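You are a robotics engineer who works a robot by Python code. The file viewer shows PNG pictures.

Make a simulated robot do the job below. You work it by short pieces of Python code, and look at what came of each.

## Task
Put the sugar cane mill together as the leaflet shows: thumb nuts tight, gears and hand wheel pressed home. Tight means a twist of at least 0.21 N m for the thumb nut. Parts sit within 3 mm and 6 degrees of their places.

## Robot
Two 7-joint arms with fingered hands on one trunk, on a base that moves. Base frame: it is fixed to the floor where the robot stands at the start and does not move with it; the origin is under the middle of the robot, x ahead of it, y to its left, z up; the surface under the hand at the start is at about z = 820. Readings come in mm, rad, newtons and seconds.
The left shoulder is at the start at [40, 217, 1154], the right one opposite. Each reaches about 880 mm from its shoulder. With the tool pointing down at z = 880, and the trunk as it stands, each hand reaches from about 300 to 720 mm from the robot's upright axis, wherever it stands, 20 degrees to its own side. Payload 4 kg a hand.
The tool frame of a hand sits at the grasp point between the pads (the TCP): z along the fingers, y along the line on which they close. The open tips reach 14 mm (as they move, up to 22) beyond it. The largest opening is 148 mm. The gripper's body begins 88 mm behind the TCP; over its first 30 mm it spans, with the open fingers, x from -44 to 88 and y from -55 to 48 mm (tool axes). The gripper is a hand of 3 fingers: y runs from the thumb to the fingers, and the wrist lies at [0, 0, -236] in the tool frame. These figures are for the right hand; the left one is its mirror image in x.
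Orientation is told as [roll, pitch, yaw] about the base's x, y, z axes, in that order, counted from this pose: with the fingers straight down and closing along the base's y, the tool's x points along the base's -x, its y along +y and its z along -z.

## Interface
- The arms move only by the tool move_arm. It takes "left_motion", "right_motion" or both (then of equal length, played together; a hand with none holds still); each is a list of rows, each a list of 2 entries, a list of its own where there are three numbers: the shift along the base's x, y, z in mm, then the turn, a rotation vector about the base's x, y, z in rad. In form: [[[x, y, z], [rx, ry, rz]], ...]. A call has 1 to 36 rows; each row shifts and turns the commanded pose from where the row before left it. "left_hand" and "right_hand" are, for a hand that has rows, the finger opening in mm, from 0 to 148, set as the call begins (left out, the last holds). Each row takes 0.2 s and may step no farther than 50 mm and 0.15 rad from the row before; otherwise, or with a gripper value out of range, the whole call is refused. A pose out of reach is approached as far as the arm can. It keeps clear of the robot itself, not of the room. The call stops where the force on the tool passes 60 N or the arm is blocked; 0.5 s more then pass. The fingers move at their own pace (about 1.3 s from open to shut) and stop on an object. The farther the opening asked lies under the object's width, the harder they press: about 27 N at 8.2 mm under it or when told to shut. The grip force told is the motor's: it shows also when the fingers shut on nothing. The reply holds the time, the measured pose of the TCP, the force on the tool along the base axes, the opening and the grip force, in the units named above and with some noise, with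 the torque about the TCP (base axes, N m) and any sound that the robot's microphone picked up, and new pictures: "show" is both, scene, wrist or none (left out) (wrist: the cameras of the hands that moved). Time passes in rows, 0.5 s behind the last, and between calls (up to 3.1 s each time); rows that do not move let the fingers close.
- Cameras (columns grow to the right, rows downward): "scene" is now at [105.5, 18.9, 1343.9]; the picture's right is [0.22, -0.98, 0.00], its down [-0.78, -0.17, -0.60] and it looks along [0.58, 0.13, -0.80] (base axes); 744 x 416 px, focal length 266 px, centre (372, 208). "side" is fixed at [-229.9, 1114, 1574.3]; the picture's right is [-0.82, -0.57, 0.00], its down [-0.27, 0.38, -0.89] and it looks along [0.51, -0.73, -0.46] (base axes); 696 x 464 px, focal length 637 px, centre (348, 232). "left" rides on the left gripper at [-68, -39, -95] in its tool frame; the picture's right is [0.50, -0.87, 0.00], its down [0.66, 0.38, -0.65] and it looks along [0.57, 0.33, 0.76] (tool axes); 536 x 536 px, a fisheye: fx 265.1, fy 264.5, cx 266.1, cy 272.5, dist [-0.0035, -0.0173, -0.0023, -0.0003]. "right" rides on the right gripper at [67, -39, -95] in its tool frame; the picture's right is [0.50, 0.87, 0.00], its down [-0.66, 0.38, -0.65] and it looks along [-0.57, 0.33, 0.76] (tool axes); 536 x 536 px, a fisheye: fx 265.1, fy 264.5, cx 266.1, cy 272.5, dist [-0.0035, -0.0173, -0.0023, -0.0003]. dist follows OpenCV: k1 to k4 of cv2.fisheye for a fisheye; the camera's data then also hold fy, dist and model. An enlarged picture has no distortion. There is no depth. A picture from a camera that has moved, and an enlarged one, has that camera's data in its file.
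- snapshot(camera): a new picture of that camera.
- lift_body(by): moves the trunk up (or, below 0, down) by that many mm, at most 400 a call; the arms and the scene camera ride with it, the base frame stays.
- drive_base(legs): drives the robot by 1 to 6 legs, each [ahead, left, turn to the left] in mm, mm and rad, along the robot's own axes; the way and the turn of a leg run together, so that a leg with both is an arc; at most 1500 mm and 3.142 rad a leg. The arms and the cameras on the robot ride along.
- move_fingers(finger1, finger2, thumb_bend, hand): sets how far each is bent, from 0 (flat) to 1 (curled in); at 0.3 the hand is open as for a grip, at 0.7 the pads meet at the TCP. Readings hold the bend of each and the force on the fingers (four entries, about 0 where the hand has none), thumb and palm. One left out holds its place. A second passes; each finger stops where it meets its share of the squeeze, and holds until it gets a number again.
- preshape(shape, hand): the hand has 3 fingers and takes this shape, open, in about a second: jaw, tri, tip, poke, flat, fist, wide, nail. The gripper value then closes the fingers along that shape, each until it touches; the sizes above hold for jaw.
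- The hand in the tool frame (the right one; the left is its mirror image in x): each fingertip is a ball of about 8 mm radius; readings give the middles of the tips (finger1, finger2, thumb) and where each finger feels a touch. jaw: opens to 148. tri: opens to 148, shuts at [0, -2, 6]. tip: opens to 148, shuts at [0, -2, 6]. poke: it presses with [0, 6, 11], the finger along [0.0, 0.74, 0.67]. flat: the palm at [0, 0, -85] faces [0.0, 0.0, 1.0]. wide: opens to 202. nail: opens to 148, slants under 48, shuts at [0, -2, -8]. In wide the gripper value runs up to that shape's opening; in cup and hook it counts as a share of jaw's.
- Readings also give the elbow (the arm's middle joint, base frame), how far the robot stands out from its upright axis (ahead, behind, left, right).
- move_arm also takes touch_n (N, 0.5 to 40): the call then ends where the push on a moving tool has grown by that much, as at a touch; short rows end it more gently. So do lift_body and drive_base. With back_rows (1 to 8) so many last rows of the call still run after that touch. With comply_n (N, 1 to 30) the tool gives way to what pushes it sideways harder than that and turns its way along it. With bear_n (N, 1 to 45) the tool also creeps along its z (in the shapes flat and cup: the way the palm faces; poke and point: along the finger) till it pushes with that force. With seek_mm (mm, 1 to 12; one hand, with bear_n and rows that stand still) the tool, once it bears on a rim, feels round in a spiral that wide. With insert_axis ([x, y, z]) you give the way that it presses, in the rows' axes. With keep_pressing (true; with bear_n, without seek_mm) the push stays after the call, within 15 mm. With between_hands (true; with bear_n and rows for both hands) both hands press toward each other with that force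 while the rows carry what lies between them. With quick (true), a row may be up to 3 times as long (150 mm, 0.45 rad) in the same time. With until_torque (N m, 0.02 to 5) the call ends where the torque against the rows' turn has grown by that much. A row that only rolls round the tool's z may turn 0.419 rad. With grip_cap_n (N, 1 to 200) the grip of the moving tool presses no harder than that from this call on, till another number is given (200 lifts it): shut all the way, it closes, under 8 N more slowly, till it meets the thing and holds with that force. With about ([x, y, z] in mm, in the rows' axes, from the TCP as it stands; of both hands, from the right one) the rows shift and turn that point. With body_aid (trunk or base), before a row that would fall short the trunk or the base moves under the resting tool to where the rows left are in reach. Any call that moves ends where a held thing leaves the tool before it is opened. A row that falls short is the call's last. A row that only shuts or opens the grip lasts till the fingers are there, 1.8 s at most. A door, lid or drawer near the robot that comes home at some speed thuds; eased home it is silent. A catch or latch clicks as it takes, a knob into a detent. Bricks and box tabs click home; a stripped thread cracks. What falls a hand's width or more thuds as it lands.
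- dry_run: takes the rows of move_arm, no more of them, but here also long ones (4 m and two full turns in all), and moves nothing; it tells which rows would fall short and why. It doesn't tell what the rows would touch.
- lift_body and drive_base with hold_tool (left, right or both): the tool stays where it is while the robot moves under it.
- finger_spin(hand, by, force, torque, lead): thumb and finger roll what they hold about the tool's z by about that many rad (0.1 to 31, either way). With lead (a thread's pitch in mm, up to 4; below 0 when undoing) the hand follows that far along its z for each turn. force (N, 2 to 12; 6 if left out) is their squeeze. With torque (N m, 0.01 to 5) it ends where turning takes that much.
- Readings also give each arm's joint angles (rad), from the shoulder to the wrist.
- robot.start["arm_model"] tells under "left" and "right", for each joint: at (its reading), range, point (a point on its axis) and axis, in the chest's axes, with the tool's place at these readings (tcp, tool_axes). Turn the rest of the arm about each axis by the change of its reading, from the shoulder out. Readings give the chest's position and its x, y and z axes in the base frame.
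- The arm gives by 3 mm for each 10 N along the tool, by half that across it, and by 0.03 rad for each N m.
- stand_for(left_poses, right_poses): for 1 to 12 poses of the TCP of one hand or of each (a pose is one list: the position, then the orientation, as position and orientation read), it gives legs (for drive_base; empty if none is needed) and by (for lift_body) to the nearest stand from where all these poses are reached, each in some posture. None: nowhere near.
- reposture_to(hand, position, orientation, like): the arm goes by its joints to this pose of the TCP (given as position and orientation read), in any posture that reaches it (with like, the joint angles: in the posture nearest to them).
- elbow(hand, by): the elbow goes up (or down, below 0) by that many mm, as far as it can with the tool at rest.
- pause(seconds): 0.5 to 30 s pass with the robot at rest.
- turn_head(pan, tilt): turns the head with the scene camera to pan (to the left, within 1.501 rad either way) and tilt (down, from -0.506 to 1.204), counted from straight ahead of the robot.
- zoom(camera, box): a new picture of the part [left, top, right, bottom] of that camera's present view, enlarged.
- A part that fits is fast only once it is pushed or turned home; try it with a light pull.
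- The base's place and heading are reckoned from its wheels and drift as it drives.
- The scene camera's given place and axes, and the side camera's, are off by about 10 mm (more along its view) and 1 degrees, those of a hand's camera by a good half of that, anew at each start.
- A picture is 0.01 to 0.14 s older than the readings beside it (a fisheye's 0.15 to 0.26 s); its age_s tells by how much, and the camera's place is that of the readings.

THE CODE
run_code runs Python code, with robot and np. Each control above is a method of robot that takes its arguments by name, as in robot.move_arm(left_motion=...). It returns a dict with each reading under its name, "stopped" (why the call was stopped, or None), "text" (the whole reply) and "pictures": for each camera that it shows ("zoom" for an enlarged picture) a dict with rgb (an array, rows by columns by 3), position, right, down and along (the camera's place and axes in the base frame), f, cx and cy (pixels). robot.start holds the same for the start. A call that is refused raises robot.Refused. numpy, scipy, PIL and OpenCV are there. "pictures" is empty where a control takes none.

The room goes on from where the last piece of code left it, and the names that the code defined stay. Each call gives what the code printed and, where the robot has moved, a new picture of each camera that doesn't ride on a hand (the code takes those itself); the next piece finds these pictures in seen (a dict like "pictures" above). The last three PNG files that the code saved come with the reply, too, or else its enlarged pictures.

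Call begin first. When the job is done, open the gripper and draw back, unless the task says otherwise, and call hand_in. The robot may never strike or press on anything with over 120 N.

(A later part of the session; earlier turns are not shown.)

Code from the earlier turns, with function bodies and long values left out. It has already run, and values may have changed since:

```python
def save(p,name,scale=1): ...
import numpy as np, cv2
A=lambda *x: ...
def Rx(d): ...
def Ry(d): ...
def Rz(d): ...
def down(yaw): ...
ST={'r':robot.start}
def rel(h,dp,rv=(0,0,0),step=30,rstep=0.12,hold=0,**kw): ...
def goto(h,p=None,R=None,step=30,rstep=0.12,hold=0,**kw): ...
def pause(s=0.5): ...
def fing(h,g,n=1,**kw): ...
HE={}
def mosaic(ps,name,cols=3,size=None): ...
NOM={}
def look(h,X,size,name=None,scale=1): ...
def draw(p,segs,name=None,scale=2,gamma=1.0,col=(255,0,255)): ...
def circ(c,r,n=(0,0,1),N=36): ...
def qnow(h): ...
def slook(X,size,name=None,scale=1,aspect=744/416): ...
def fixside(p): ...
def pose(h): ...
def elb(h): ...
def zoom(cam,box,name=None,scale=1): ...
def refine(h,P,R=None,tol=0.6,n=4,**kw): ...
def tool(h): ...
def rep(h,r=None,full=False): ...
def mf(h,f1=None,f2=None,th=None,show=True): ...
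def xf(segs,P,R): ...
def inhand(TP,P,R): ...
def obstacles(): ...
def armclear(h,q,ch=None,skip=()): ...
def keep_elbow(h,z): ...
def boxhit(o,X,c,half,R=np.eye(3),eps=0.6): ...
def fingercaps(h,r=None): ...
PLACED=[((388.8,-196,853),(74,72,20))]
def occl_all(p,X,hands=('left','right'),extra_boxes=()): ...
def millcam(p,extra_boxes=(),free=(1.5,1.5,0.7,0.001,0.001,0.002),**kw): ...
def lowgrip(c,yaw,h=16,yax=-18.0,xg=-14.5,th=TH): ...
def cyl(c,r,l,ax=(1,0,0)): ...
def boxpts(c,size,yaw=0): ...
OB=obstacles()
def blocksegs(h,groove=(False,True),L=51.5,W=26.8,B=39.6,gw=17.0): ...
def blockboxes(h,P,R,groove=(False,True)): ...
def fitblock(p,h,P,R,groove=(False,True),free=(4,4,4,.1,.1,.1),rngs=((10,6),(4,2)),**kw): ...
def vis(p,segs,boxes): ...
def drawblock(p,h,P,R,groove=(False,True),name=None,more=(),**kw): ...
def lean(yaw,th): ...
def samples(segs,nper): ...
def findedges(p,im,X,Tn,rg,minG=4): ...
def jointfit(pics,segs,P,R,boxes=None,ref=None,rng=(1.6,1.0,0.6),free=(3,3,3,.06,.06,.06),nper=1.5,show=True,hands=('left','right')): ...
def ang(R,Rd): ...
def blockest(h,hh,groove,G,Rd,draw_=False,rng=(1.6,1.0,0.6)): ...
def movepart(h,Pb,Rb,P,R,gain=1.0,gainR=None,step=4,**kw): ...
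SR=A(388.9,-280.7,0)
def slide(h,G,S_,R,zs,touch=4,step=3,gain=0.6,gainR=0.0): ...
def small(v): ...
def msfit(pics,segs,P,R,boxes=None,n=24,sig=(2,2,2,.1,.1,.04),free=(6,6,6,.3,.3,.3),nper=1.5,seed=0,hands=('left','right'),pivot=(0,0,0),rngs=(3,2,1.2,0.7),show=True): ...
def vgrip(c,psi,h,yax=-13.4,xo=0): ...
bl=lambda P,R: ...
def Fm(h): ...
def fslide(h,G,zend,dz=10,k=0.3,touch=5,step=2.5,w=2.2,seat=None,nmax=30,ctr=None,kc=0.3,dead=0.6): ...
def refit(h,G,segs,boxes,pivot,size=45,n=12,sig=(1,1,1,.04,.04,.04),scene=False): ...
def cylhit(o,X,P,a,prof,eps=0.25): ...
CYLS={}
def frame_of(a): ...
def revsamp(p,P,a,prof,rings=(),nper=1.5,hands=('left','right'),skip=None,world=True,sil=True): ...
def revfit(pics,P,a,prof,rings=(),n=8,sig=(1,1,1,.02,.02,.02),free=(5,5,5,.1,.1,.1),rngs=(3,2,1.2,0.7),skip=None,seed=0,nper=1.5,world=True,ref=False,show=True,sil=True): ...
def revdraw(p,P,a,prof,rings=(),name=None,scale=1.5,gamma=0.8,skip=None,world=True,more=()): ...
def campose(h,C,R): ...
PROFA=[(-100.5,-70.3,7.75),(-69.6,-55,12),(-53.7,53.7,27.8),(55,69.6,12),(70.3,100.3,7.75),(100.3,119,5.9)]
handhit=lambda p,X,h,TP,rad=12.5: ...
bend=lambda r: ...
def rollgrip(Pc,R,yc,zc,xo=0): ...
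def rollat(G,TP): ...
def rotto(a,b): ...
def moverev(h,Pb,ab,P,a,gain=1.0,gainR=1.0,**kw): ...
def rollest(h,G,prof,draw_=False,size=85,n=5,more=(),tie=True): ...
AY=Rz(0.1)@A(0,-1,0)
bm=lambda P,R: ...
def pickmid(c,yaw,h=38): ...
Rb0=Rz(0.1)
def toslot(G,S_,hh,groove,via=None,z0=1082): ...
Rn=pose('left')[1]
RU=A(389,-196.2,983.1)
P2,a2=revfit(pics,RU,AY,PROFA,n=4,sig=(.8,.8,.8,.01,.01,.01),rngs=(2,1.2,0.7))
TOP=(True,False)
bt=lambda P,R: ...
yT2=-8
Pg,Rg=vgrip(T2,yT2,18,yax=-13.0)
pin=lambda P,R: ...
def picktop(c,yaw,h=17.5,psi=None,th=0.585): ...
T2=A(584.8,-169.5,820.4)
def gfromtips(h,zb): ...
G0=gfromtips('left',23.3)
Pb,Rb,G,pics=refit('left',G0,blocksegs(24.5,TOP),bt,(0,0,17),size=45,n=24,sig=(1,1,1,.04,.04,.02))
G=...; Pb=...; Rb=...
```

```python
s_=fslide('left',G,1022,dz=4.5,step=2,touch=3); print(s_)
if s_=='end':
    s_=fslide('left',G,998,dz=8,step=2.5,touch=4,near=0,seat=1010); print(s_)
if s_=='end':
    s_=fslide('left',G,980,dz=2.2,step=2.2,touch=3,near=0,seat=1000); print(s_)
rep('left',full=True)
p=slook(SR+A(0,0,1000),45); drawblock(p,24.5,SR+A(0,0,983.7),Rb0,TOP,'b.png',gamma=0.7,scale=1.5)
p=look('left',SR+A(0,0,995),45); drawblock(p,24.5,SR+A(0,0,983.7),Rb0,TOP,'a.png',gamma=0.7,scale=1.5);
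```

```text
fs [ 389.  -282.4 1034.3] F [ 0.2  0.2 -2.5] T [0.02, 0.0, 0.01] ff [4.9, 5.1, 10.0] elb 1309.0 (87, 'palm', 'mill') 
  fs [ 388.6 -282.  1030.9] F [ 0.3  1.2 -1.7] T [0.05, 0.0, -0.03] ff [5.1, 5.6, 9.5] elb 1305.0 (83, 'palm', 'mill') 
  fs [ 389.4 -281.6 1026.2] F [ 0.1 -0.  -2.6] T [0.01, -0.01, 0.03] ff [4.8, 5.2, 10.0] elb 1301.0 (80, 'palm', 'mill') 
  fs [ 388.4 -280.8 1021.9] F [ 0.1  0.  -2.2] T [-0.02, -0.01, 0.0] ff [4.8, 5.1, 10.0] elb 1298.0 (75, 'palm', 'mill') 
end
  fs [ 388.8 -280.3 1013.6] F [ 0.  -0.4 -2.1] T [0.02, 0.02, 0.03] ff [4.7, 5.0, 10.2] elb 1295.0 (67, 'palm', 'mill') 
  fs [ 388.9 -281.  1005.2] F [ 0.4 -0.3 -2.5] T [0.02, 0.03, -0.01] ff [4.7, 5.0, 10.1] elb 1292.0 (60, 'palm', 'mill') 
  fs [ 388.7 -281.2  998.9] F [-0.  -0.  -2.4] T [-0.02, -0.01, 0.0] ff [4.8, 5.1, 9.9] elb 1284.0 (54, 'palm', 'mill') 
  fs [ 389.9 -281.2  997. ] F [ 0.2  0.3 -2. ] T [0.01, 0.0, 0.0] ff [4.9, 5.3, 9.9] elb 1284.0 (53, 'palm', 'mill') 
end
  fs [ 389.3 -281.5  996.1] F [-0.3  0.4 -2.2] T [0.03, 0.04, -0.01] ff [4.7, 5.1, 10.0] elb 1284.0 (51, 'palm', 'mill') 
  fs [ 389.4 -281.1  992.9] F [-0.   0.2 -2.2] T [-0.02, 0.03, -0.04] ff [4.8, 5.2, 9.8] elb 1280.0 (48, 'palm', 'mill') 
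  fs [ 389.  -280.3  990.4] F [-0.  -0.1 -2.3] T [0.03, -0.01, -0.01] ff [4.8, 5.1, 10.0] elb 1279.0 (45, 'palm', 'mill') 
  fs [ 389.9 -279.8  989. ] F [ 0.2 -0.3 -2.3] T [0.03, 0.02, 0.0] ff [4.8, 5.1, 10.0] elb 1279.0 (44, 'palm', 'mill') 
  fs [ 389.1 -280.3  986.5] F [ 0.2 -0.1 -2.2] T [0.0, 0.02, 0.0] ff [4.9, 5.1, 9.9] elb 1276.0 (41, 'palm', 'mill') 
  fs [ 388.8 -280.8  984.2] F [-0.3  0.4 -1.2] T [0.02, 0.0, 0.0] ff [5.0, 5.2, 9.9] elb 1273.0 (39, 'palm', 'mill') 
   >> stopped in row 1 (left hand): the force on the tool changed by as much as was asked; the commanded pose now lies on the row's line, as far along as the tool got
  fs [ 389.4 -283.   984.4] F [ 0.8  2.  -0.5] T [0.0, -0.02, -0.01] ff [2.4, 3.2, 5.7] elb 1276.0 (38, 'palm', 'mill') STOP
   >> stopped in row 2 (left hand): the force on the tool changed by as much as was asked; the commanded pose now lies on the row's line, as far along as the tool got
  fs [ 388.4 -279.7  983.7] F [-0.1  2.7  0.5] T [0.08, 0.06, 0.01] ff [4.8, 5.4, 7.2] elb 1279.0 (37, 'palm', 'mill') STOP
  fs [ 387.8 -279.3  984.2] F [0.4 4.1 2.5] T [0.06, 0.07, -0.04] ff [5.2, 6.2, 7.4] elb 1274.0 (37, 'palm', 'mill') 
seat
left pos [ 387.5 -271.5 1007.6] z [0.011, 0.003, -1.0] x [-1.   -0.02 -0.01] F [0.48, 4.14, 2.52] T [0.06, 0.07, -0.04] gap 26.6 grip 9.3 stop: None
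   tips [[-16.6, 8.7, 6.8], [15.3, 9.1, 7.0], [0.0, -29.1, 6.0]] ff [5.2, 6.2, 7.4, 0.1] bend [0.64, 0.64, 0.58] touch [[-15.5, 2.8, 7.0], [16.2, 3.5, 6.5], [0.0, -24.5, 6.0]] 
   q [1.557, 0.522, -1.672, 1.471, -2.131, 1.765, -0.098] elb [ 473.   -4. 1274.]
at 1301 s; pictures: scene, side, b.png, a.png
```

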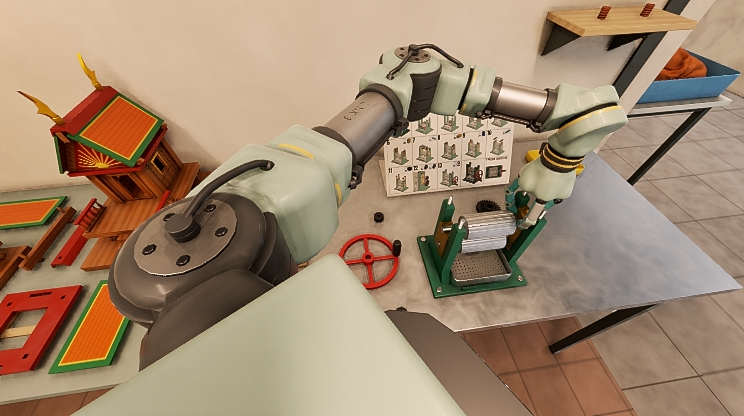

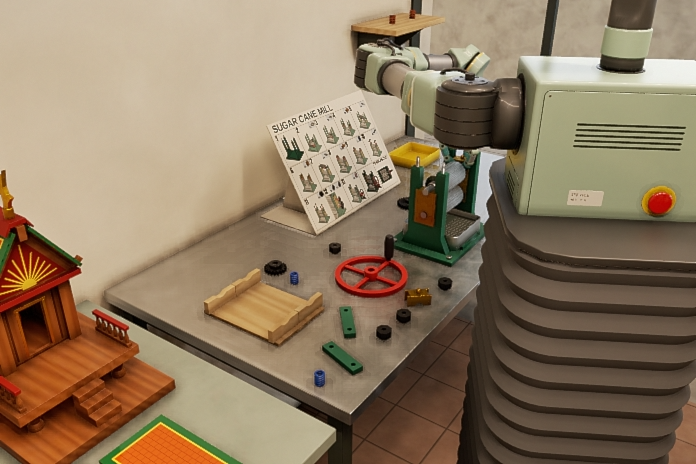

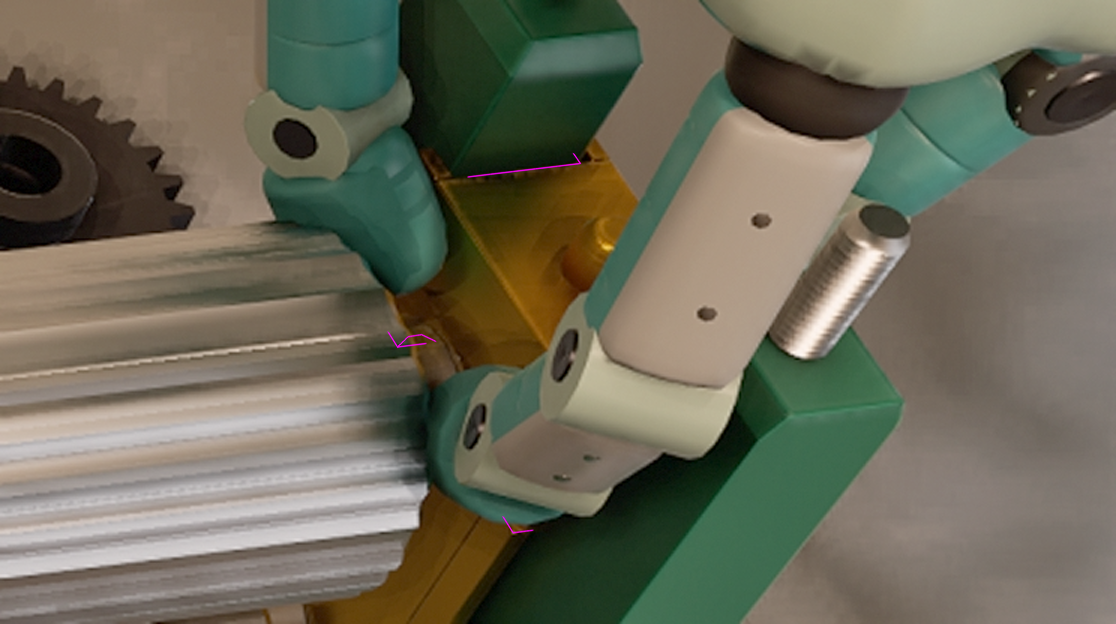

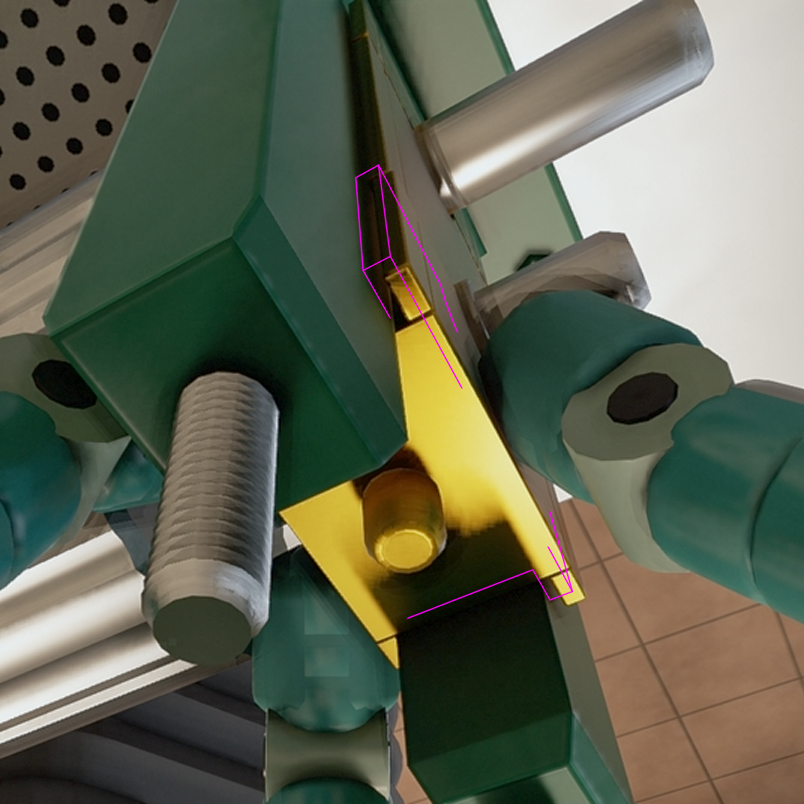

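```python
mf('left',0.615,0.615,0.49); pause(); rep('left')
r=rel('left',(0,0.5,10),step=2.5); pause(); rep('left'); r=rel('left',(0,1,25),step=5); r=rel('left',(0,0,70),step=12); pause(); rep('left')
pics=[look('left',SR+A(0,0,1000),45),slook(SR+A(0,0,1000),45)]
Pb,Rb,out=jointfit(pics,blocksegs(24.5,TOP),SR+A(0,0,983.7),Rb0,boxes=bt); print(Pb,ang(Rb,Rb0))
drawblock(out[0],24.5,Pb,Rb,TOP,'a.png',gamma=0.7,scale=1.3,more=pin(Pb,Rb)); drawblock(out[1],24.5,Pb,Rb,TOP,'b.png',gamma=0.7,scale=1.6,more=pin(Pb,Rb))
s=fixside(zoom('side',(425,140,495,205))); save(s,'c.png',1.4)
PINR=Pb+A(0,0,24.5)
```

```text
fingers [[-20.0, 12.4, 6.0], [19.7, 11.5, 6.2], [0.2, -46.3, 6.3]] [0.62, 0.61, 0.5] [1.3, 1.0, 0.0, 0.0, 0.1, 0.0] [[-20.8, 11.7, 4.9], [20.2, 5.1, 6.2], None] grip 0.8
left pos [ 387.7 -272.9 1004.6] z [0.013, 0.002, -1.0] x [-1.   -0.02 -0.01] F [0.07, 1.6, -0.05] T [0.0, 0.02, -0.02] gap 44.5 grip 1.2 stop: None
   >> stopped in row 4 (left hand): the held thing left the tool; the commanded pose is now the measured one
left pos [ 388.6 -271.6 1007.2] z [0.013, 0.0, -1.0] x [-1.   -0.02 -0.01] F [-0.16, -0.18, 0.26] T [-0.02, 0.02, 0.01] gap 45.6 grip 0.0 stop: None
left pos [ 387.9 -270.1 1103.5] z [0.013, 0.0, -1.0] x [-1.   -0.02 -0.01] F [-0.08, 0.21, 0.01] T [0.02, 0.01, 0.02] gap 47.1 grip 0.0 stop: None
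  joint [ 387.33 -279.02  984.04] d [-1.57  1.68  0.34] [ 3.4   0.2  -0.03] cams {'left': [-0.5, 1.1, 0.1], 'scene': [0.3, 0.0, -0.4]} n [(154, 'P'), (102, 'M'), (135, 'P'), (85, 'M')]
[ 387.33 -279.02  984.04] [ 3.4   0.2  -0.03]
at 1308 s; pictures: scene, side, a.png, b.png, c.png
```

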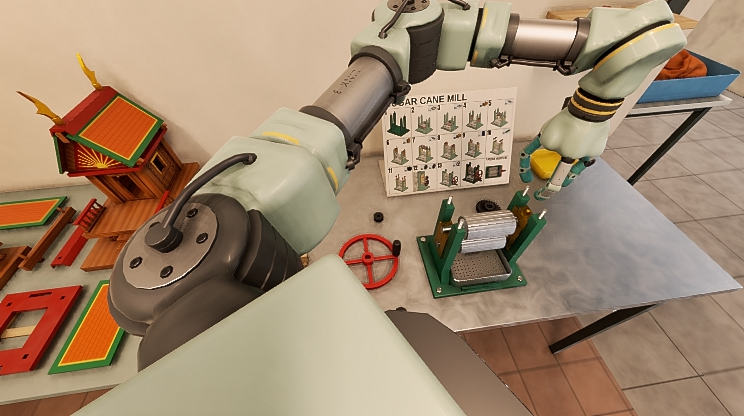

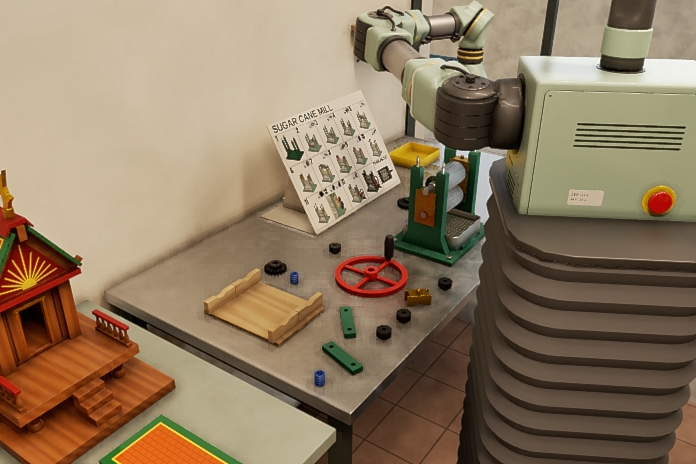

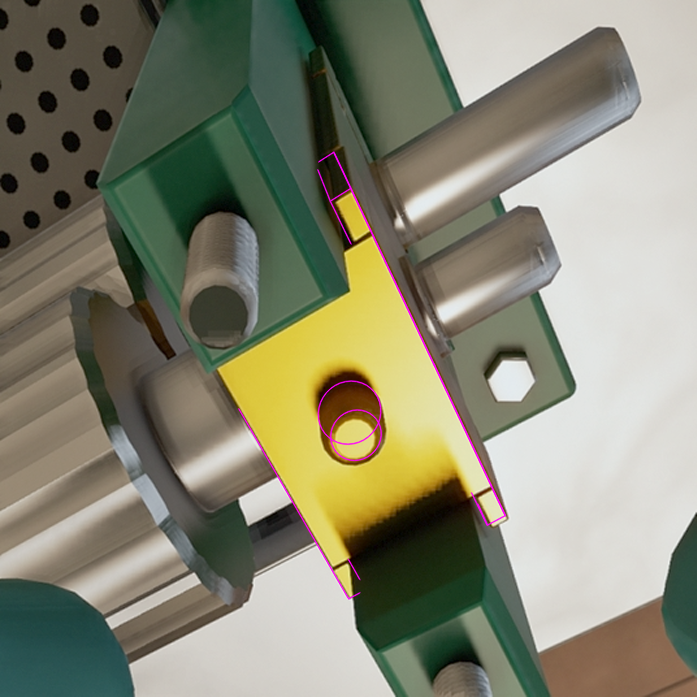

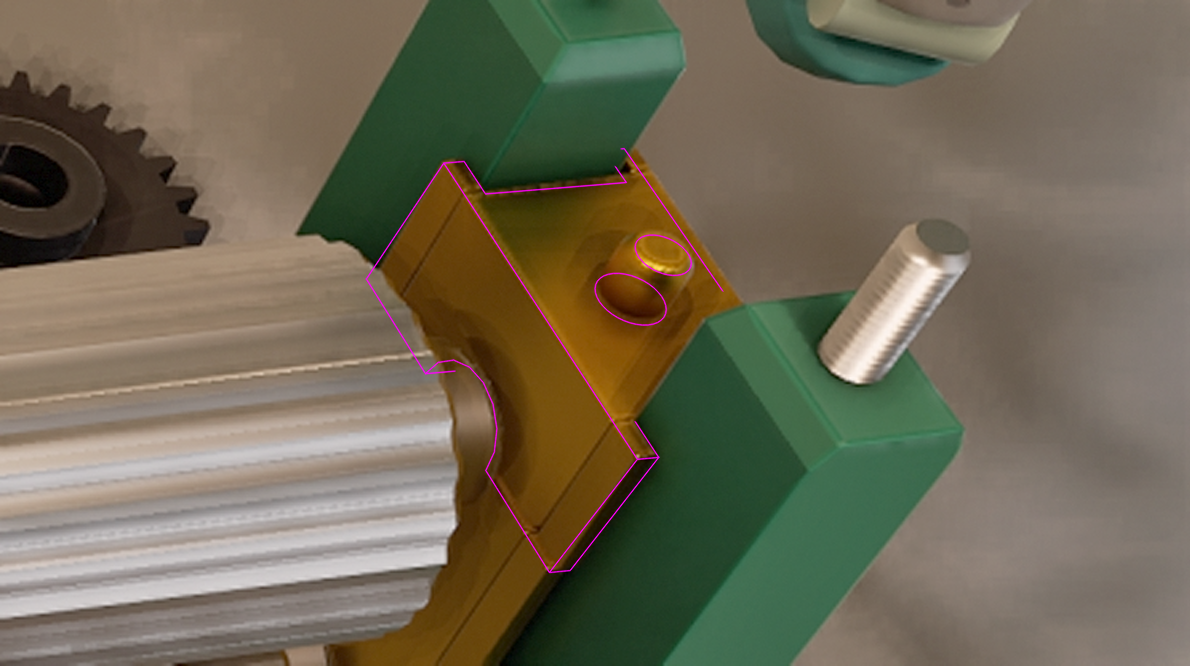

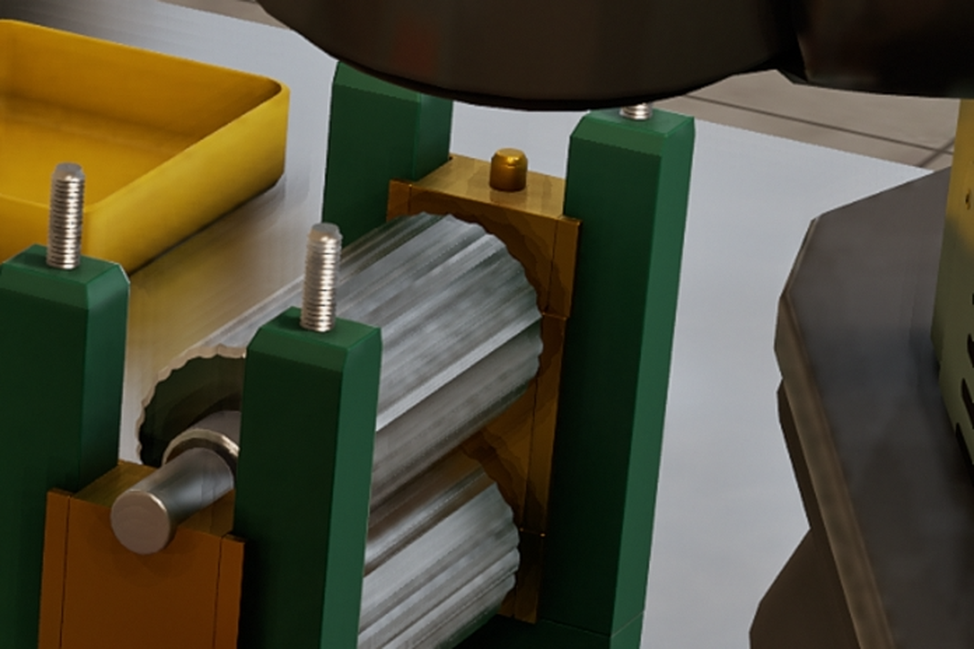

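```python
PLACED.append(((388,-280.7,994),(25.7,13.4,10))); OB.pop('top2',None)
SG=A(627.4,168.1,820.5)
goto('left',A(480,-120,1120),down(20)); goto('left',A(600,100,1020),down(60))
mf('left',0.42,0.42,0.42)
GV=[]
for R_,C in[(Ry(25)@down(30),SG+A(135,0,75)),(down(30),SG+A(10,0,150))]:
    P_=campose('left',C,R_); print(P_)
R_=down(60); goto('left',SG+A(0,0,75),R_); pause(); GV.append(look('left',SG+A(0,0,9),36))
R_=Rx(-35)@down(120); goto('left',SG+A(0,12,80),R_); pause(); GV.append(look('left',SG+A(0,0,9),36)); print(GV[-1]['position'])
GV.append(slook(SG+A(0,0,9),30))
s=fixside(zoom('side',(255,252,297,282))); s['cam']='side'; GV.append(s)
mosaic([np.asarray(draw(p,[],gamma=0.55,scale=1.38)) for p in GV[:2]],'a.png',2); draw(GV[2],[],'b.png',gamma=0.55,scale=1.5); draw(GV[3],[],'c.png',gamma=0.55,scale=1.5);
```

```text
!! off [-3.71 -0.39  2.8 ] [ 0.29  0.04 -0.18]
   !! off [ 1.58  3.34 -5.8 ] [-0.02 -0.38  0.51]
  fingers [[-51.3, 29.9, 6.7], [50.9, 30.4, 5.8], [0.6, -59.2, 6.3]] [0.42, 0.42, 0.43] [0.0, 0.0, 0.1, 0.1, 0.0, 0.0] None grip 0.1
[651.8  166.23 843.88]
[558.98 166.23 876.98]
[626.64 299.22 931.26]
at 1320 s; pictures: scene, side, a.png, b.png, c.png
```

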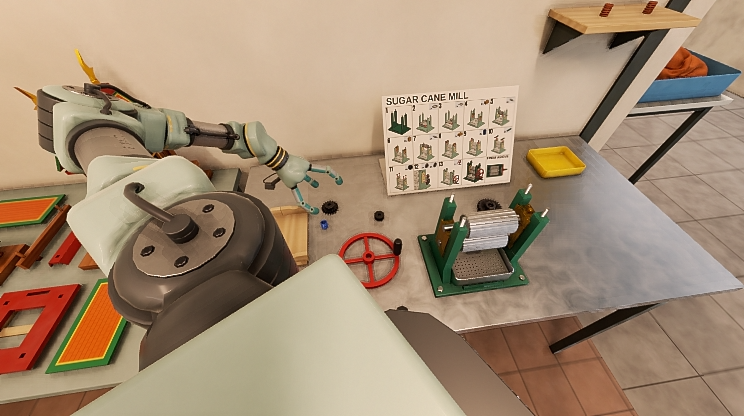

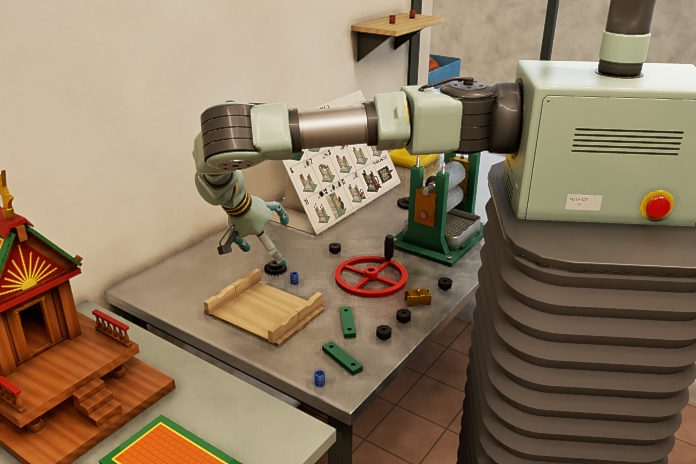

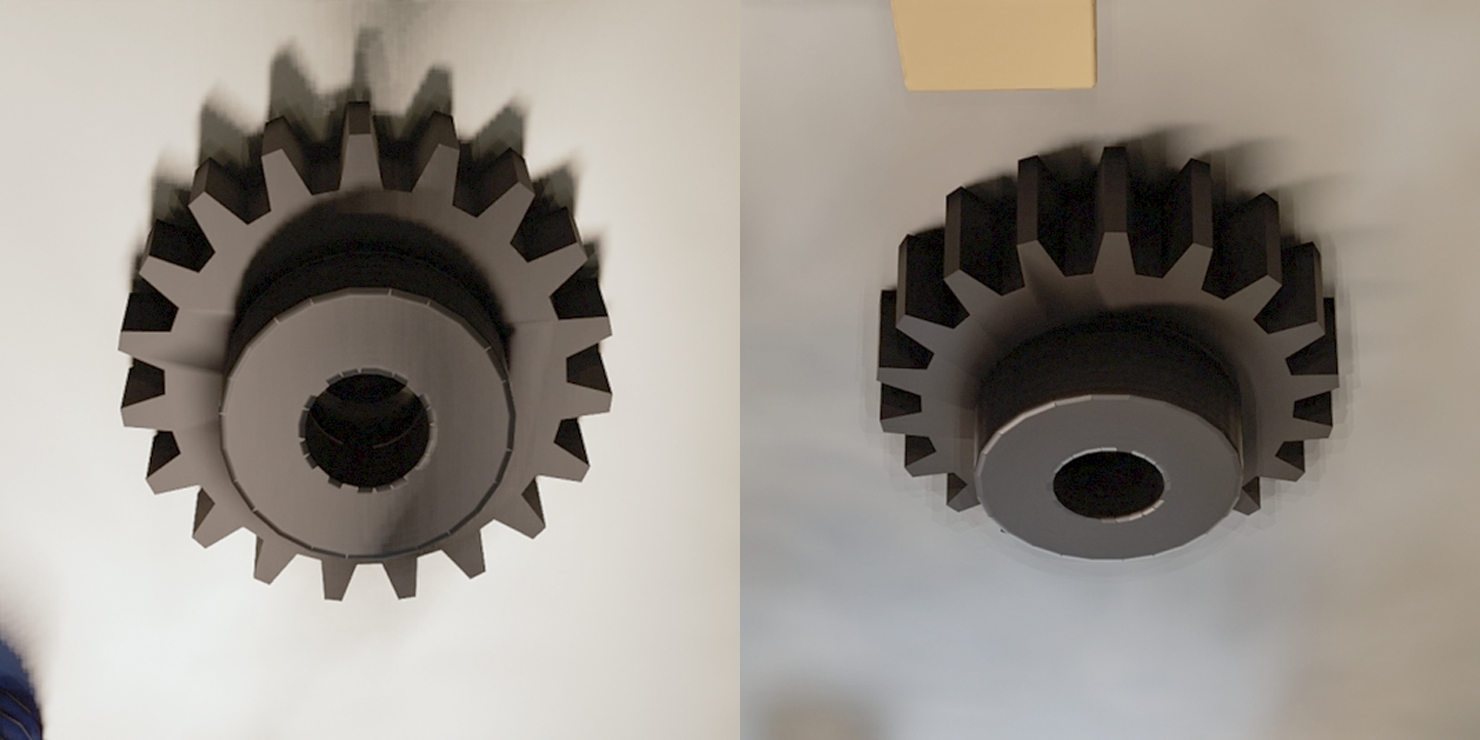

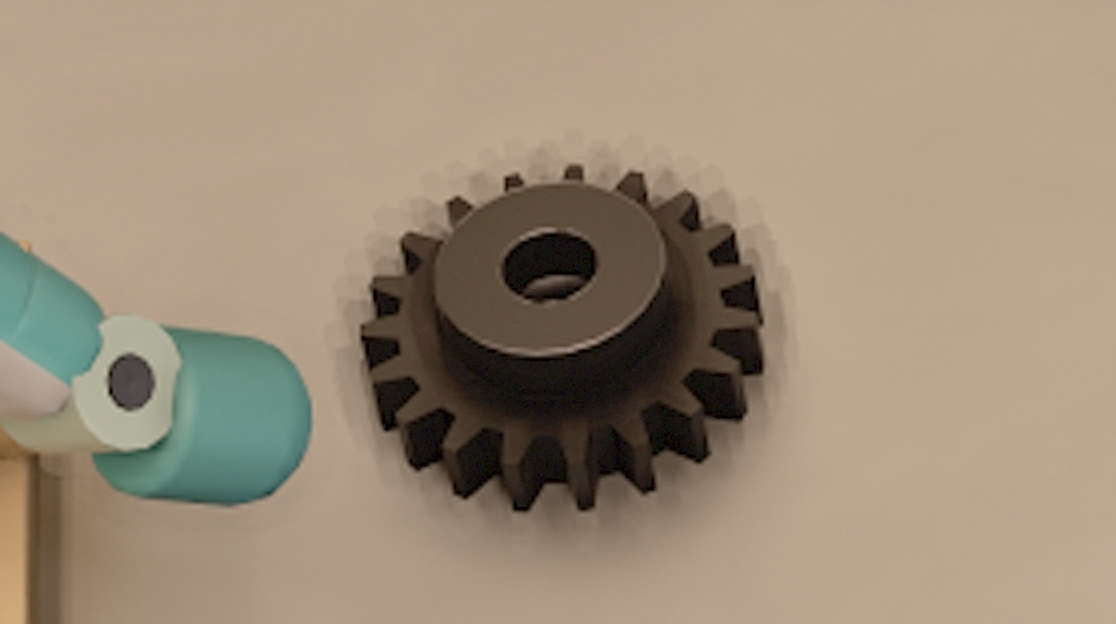

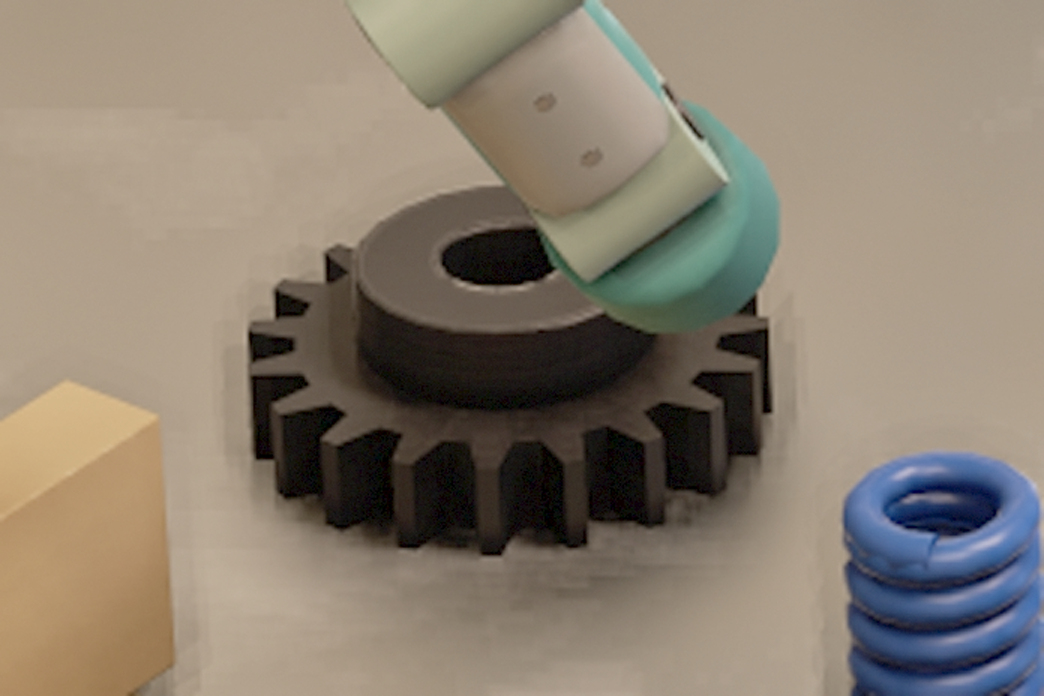

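```python
PROFS=[(10,18.6,14.9)]; RINGS_S=[(18.6,6.3)]
def gearfit(pics,P,a,prof,rings,**kw): return revfit(pics,P,a,prof,rings,**kw)
for p in GV[:3]:
    P2,a2=revfit([p],SG,(0,0,1),PROFS,RINGS_S,n=6,nper=0.8,sig=(1,1,.01,.0001,.0001,.0001),free=(4,4,0.01,.0001,.0001,.0001),rngs=(2,1.2,0.7,0.4))
P2,a2=revfit(GV[:3],SG,(0,0,1),PROFS,RINGS_S,n=6,nper=0.8,sig=(1,1,1,.0001,.0001,.0001),free=(4,4,4,.0001,.0001,.0001),rngs=(2,1.2,0.7,0.4))
SG=A(P2[0],P2[1],820.6)
R_=down(60); goto('left',SG+A(0,0,60),R_,step=15)
fing('left',70); pause(); rep('left',full=True)
goto('left',SG+A(0,0,36),R_,step=10); refine('left',SG+A(0,0,34),R_,n=2)
p=look('left',SG+A(0,0,9),40); P2,a2=revfit([p],SG,(0,0,1),PROFS,RINGS_S,n=4,nper=0.8,sig=(1,1,.01,.0001,.0001,.0001),free=(4,4,0.01,.0001,.0001,.0001),rngs=(2,1.2,0.7,0.4))
SG=A(P2[0],P2[1],820.6)
goto('left',SG+A(0,0,19),R_,step=4,touch_n=2.5); refine('left',SG+A(0,0,18),R_,n=3)
r=rel('left',(0,0,-7),step=1,touch_n=2); pause(); rep('left',full=True); print(tool('left')[0])
p=look('left',SG+A(0,0,9),50); revdraw(p,SG,(0,0,1),PROFS,RINGS_S,'a.png',gamma=0.6); slook(SG+A(0,0,15),50,'b.png',1.5);
```

```text
revfit [0.56, 0.49, 0.49, 0.47] P [627.1  167.52 817.47] a [-0.0285, 0.0002, 0.9996] d [-0.3  -0.58 -3.03] [-0.01 -1.63 -0.03]
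  revfit [0.69, 0.68, 0.68, 0.68] P [627.42 168.65 819.67] a [-0.0, -0.0136, 0.9999] d [ 0.02  0.55 -0.83] [ 0.78 -0.    0.  ]
  revfit [0.61, 0.61, 0.6, 0.6] P [626.76 167.96 820.5 ] a [0.0, 0.0, 1.0] d [-0.64 -0.14  0.  ] [-0.  0.  0.]
  revfit [0.55, 0.55, 0.55, 0.55] P [627.47 168.37 819.54] a [0.0, -0.0116, 0.9999] d [ 0.07  0.27 -0.96] [ 0.67  0.   -0.01]
left pos [626.2 168.3 879. ] z [0.004, 0.002, -1.0] x [-0.5  -0.87 -0.  ] F [0.06, -0.06, -0.15] T [0.03, -0.03, 0.02] gap 69.5 grip 0.1 stop: None
   tips [[-37.4, 20.6, 6.1], [37.1, 21.2, 6.2], [0.1, -42.9, 5.8]] ff [0.0, 0.1, 0.1, 0.1] bend [0.51, 0.51, 0.51] touch None 
   q [1.316, 1.595, -1.866, 1.672, -1.96, 1.199, 0.291] elb [ 498.  372. 1264.]
   refine 1 [-0.33  1.24  0.75] [-0.24 -0.02 -0.05]
  revfit [0.56, 0.55, 0.42, 0.42] P [628.14 168.95 819.73] a [-0.0284, -0.0239, 0.9993] d [ 0.67  0.58 -0.87] [ 1.37 -1.63 -0.  ]
   refine 2 [-0.26 -0.33 -1.51] [-0.31  0.01 -0.02]
   >> stopped in row 7 (left hand): the force on the tool changed by as much as was asked; the commanded pose now lies on the row's line, as far along as the tool got
left pos [627.4 166.3 835.4] z [0.005, -0.004, -1.0] x [-0.5  -0.87  0.  ] F [0.11, -0.27, 0.41] T [0.01, 0.03, -0.03] gap 69.6 grip 0.0 stop: None
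   tips [[-37.0, 21.0, 4.4], [37.1, 21.2, 6.2], [0.1, -42.9, 5.8]] ff [0.0, 0.0, 0.0, 0.0] bend [0.51, 0.51, 0.51] touch None 
   q [1.222, 1.52, -1.913, 1.587, -1.885, 1.021, 0.34] elb [ 508.  348. 1250.]
[627.88 166.59 835.43]
at 1335 s; pictures: scene, side, a.png, b.png
```

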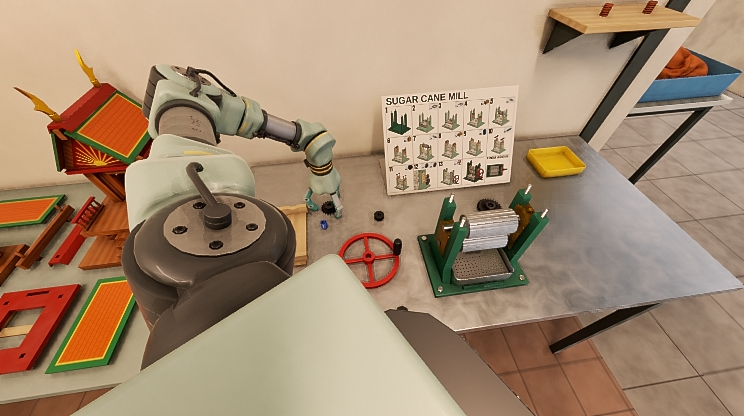

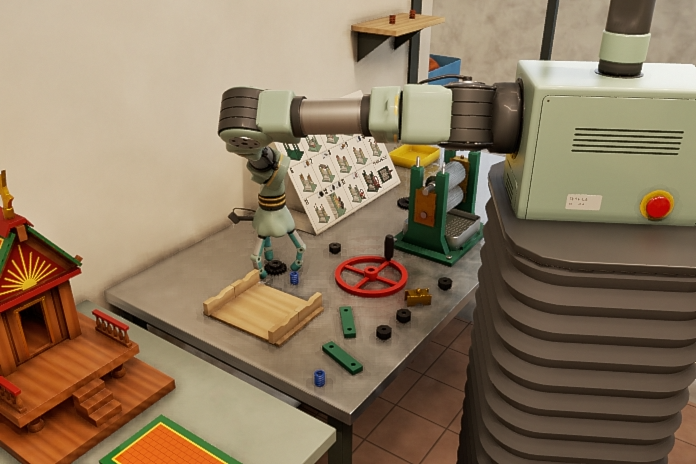

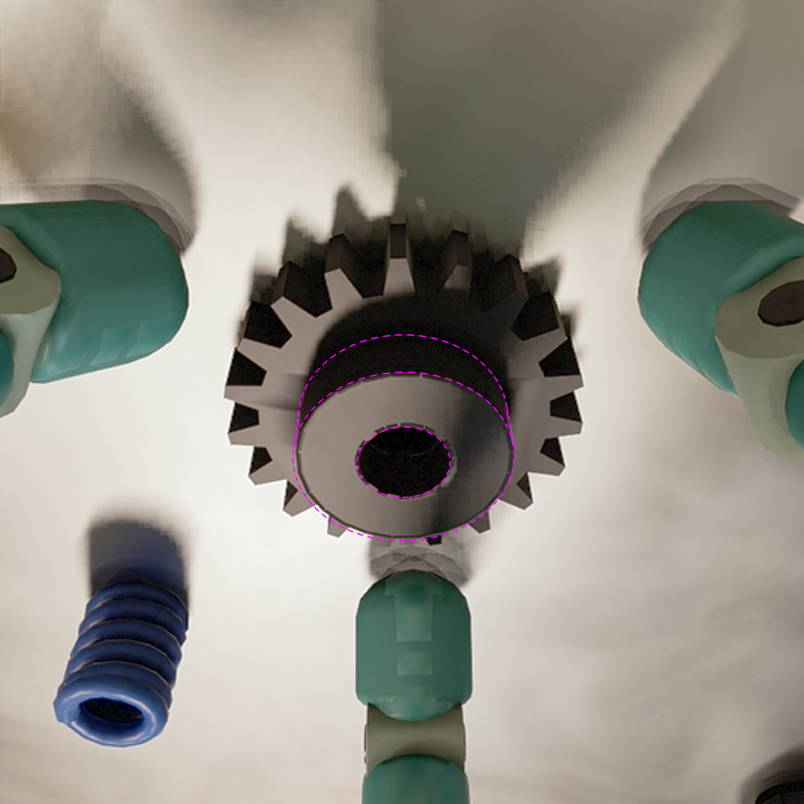

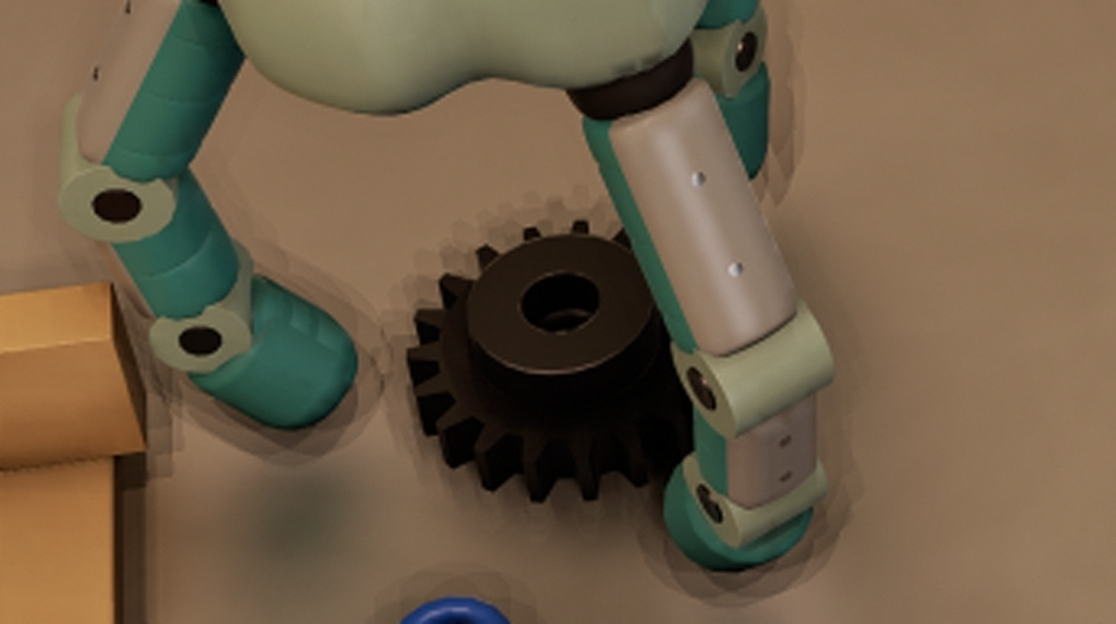

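```python
rel('left',(0.3,1.0,-0.6),step=1.5)
fing('left',20,n=2,grip_cap_n=10); pause(); rep('left',full=True)
r=rel('left',(0,0,6),step=2); pause(1); rep('left',full=True)
p=look('left',SG+A(0,0,15),45); P2,a2=revfit([p],SG+A(0,0,6),(0,0,1),PROFS,RINGS_S,n=10,nper=0.8,sig=(1,1,1,.03,.03,.0001),rngs=(2,1.2,0.7,0.4))
revdraw(p,P2,a2,PROFS,RINGS_S,'a.png',gamma=0.6); s=slook(SG+A(0,0,15),45); revdraw(s,P2,a2,PROFS,RINGS_S,'b.png',gamma=0.6)
print(inhand(p['tool'],P2,np.eye(3))[0],p['tool'][1].T@a2)
```

```text
left pos [626.7 168.9 834.3] z [0.005, -0.004, -1.0] x [-0.5  -0.87  0.  ] F [0.05, -0.01, 0.99] T [0.04, -0.01, 0.01] gap 40.8 grip 9.8 stop: None
   tips [[-23.6, 14.0, 5.9], [26.1, 14.5, 5.3], [-0.2, -26.4, 6.6]] ff [9.6, 9.3, 9.7, 0.0] bend [0.6, 0.58, 0.59] touch [[-19.7, 12.0, 6.8], [21.2, 11.9, 6.4], [-1.3, -21.2, 6.5]] 
   q [1.218, 1.52, -1.913, 1.583, -1.88, 1.014, 0.337] elb [ 507.  350. 1253.]
left pos [629.1 167.2 840.8] z [0.005, -0.004, -1.0] x [-0.5  -0.87  0.  ] F [-0.18, -0.31, -1.43] T [0.04, -0.02, 0.01] gap 41.2 grip 10.1 stop: None
   tips [[-23.6, 14.0, 5.9], [26.1, 14.5, 5.3], [-0.2, -26.4, 6.6]] ff [7.9, 9.4, 9.8, 0.0] bend [0.6, 0.58, 0.59] touch [[-18.3, 12.5, 5.6], [22.3, 12.1, 6.1], [-1.8, -22.5, 5.3]] 
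   q [1.229, 1.529, -1.902, 1.593, -1.89, 1.038, 0.33] elb [ 505.  354. 1254.]
  revfit [0.62, 0.62, 0.62, 0.62] P [627.82 168.09 825.46] a [-0.0153, -0.0259, 0.9995] d [-0.32 -0.86 -1.14] [ 1.49 -0.88 -0.  ]
[ 0.42  1.01 15.19] [ 0.03 -0.01 -1.  ]
at 1339 s; pictures: scene, side, a.png, b.png
```

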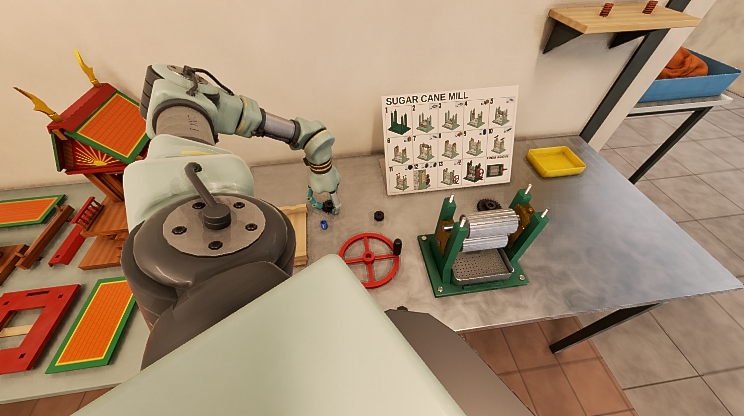

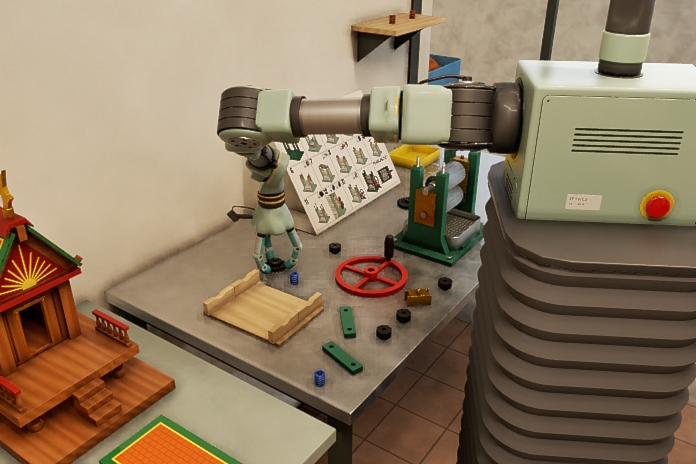

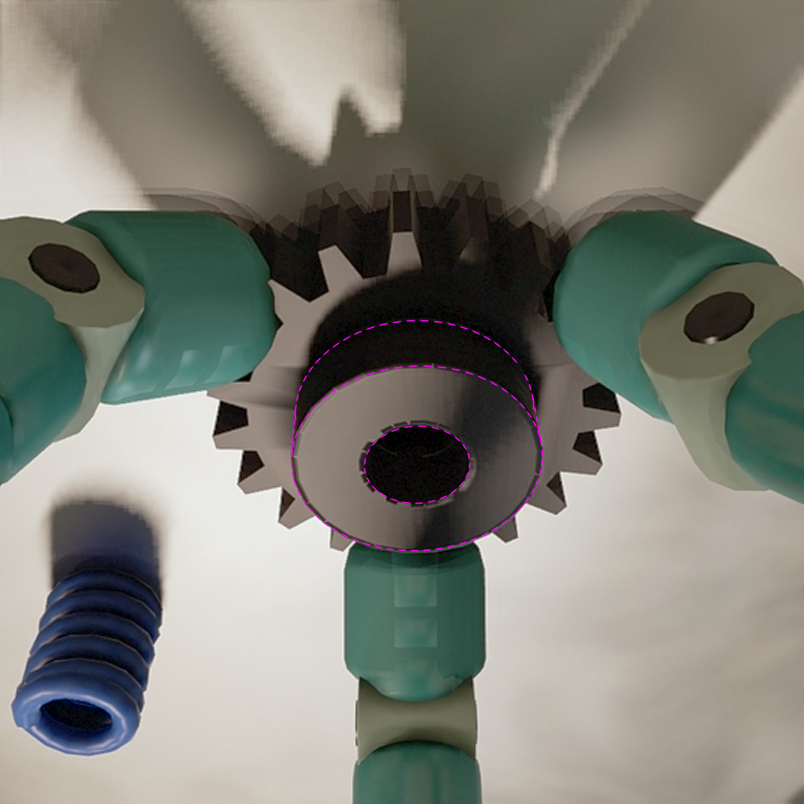

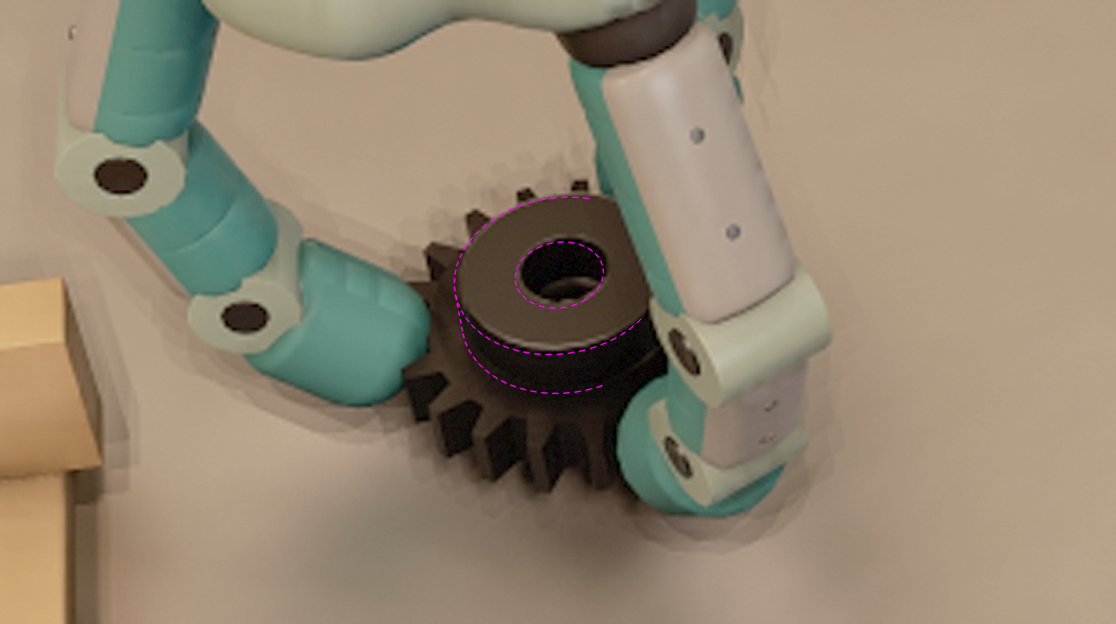

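```python
rel('left',(0,0,60),step=10); rep('left')
for P_,R_ in[(A(610,40,905),down(40)),(A(560,-120,905),down(10)),(A(540,-215,895),down(0))]:
    goto('left',P_,R_,step=15,rstep=0.08); rep('left'); print(elb('left'),armclear('left',qnow('left')))
    if ST['r']['left_grip_force']<4: break
goto('left',A(540,-215,842),down(0),step=8)
for i in range(7):
    r=rel('left',(0,0,-1.8),step=1.8,touch_n=2); pause(0.6); F_=Fm('left'); print(tool('left')[0],F_)
    if F_[2]>-0.4: break
fing('left',64); pause(); rep('left'); rel('left',(0,0,20),step=5); rel('left',(0,0,45),step=15); pause()
SG=A(540,-215,820.6)
p=look('left',SG+A(0,0,9),40); P2,a2=revfit([p],SG,(0,0,1),PROFS,RINGS_S,n=8,nper=0.8,sig=(2,2,.01,.0001,.0001,.0001),free=(4,4,0.01,.0001,.0001,.0001),rngs=(2,1.2,0.7,0.4))
SG=A(P2[0],P2[1],820.6); revdraw(p,P2,a2,PROFS,RINGS_S,'a.png',gamma=0.6,scale=1.2)
LG=A(551.6,-325.1,820.6); look('left',LG+A(0,0,9),48,'b.png',1.5)
```

```text
left pos [626.3 170.  898.9] z [0.005, -0.004, -1.0] x [-0.5  -0.87  0.  ] F [0.1, 0.0, -1.3] T [-0.01, -0.02, 0.03] gap 41.2 grip 10.3 stop: None
left pos [611.9  39.8 906.3] z [-0.005, 0.006, -1.0] x [-0.77 -0.64  0.  ] F [0.6, -0.4, -2.0] T [0.01, -0.01, -0.02] gap 41.2 grip 9.9 stop: None
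[ 524.95  288.09 1247.2 ] [(74, 'cam', 'leaf'), (102, 'palm', 'leaf'), (125, 'wrist', 'leaf')]
   !! off [ 2.18  0.62 -2.5 ] [ 0.    0.   -0.44]
left pos [ 557.8 -120.6  907.5] z [0.0, 0.0, -1.0] x [-0.98 -0.18  0.  ] F [-0.1, 0.5, -1.7] T [0.0, -0.01, -0.02] gap 41.2 grip 9.7 stop: None
[ 529.28  143.92 1239.3 ] [(73, 'palm', 'mill'), (87, 'wrist', 'mill'), (88, 'cam', 'leaf')]
   !! off [-0.63  3.79  2.4 ] [ 0.34 -0.06  0.16]
left pos [ 540.6 -218.8  892.6] z [-0.001, -0.006, -1.0] x [-1.  0.  0.] F [-0.2, 0.0, -1.3] T [0.0, -0.04, -0.01] gap 40.6 grip 9.6 stop: None
[ 497.98   46.63 1221.4 ] [(70, 'palm', 'mill'), (79, 'wrist', 'mill'), (95, 'fore', 'mill')]
[ 542.1  -212.32  840.87] [-0.11  0.07 -1.71]
[ 540.89 -211.64  840.11] [ 0.   -0.13 -1.12]
[ 541.5  -212.06  838.31] [-0.07  0.08 -1.42]
[ 541.05 -211.91  836.16] [-0.22  0.13 -0.58]
[ 542.1  -212.91  835.65] [-0.04  0.79  0.31]
left pos [ 541.  -214.2  835.5] z [-0.001, 0.007, -1.0] x [-1.  0.  0.] F [0.26, -0.22, 0.21] T [0.02, -0.02, -0.03] gap 62.7 grip 0.0 stop: None
  revfit [0.59, 0.38, 0.37, 0.36] P [ 538.09 -211.    813.18] a [-0.0, -0.0001, 1.0] d [-1.91  4.   -7.42] [ 0. -0.  0.]
at 1362 s; pictures: scene, side, a.png, b.png
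```

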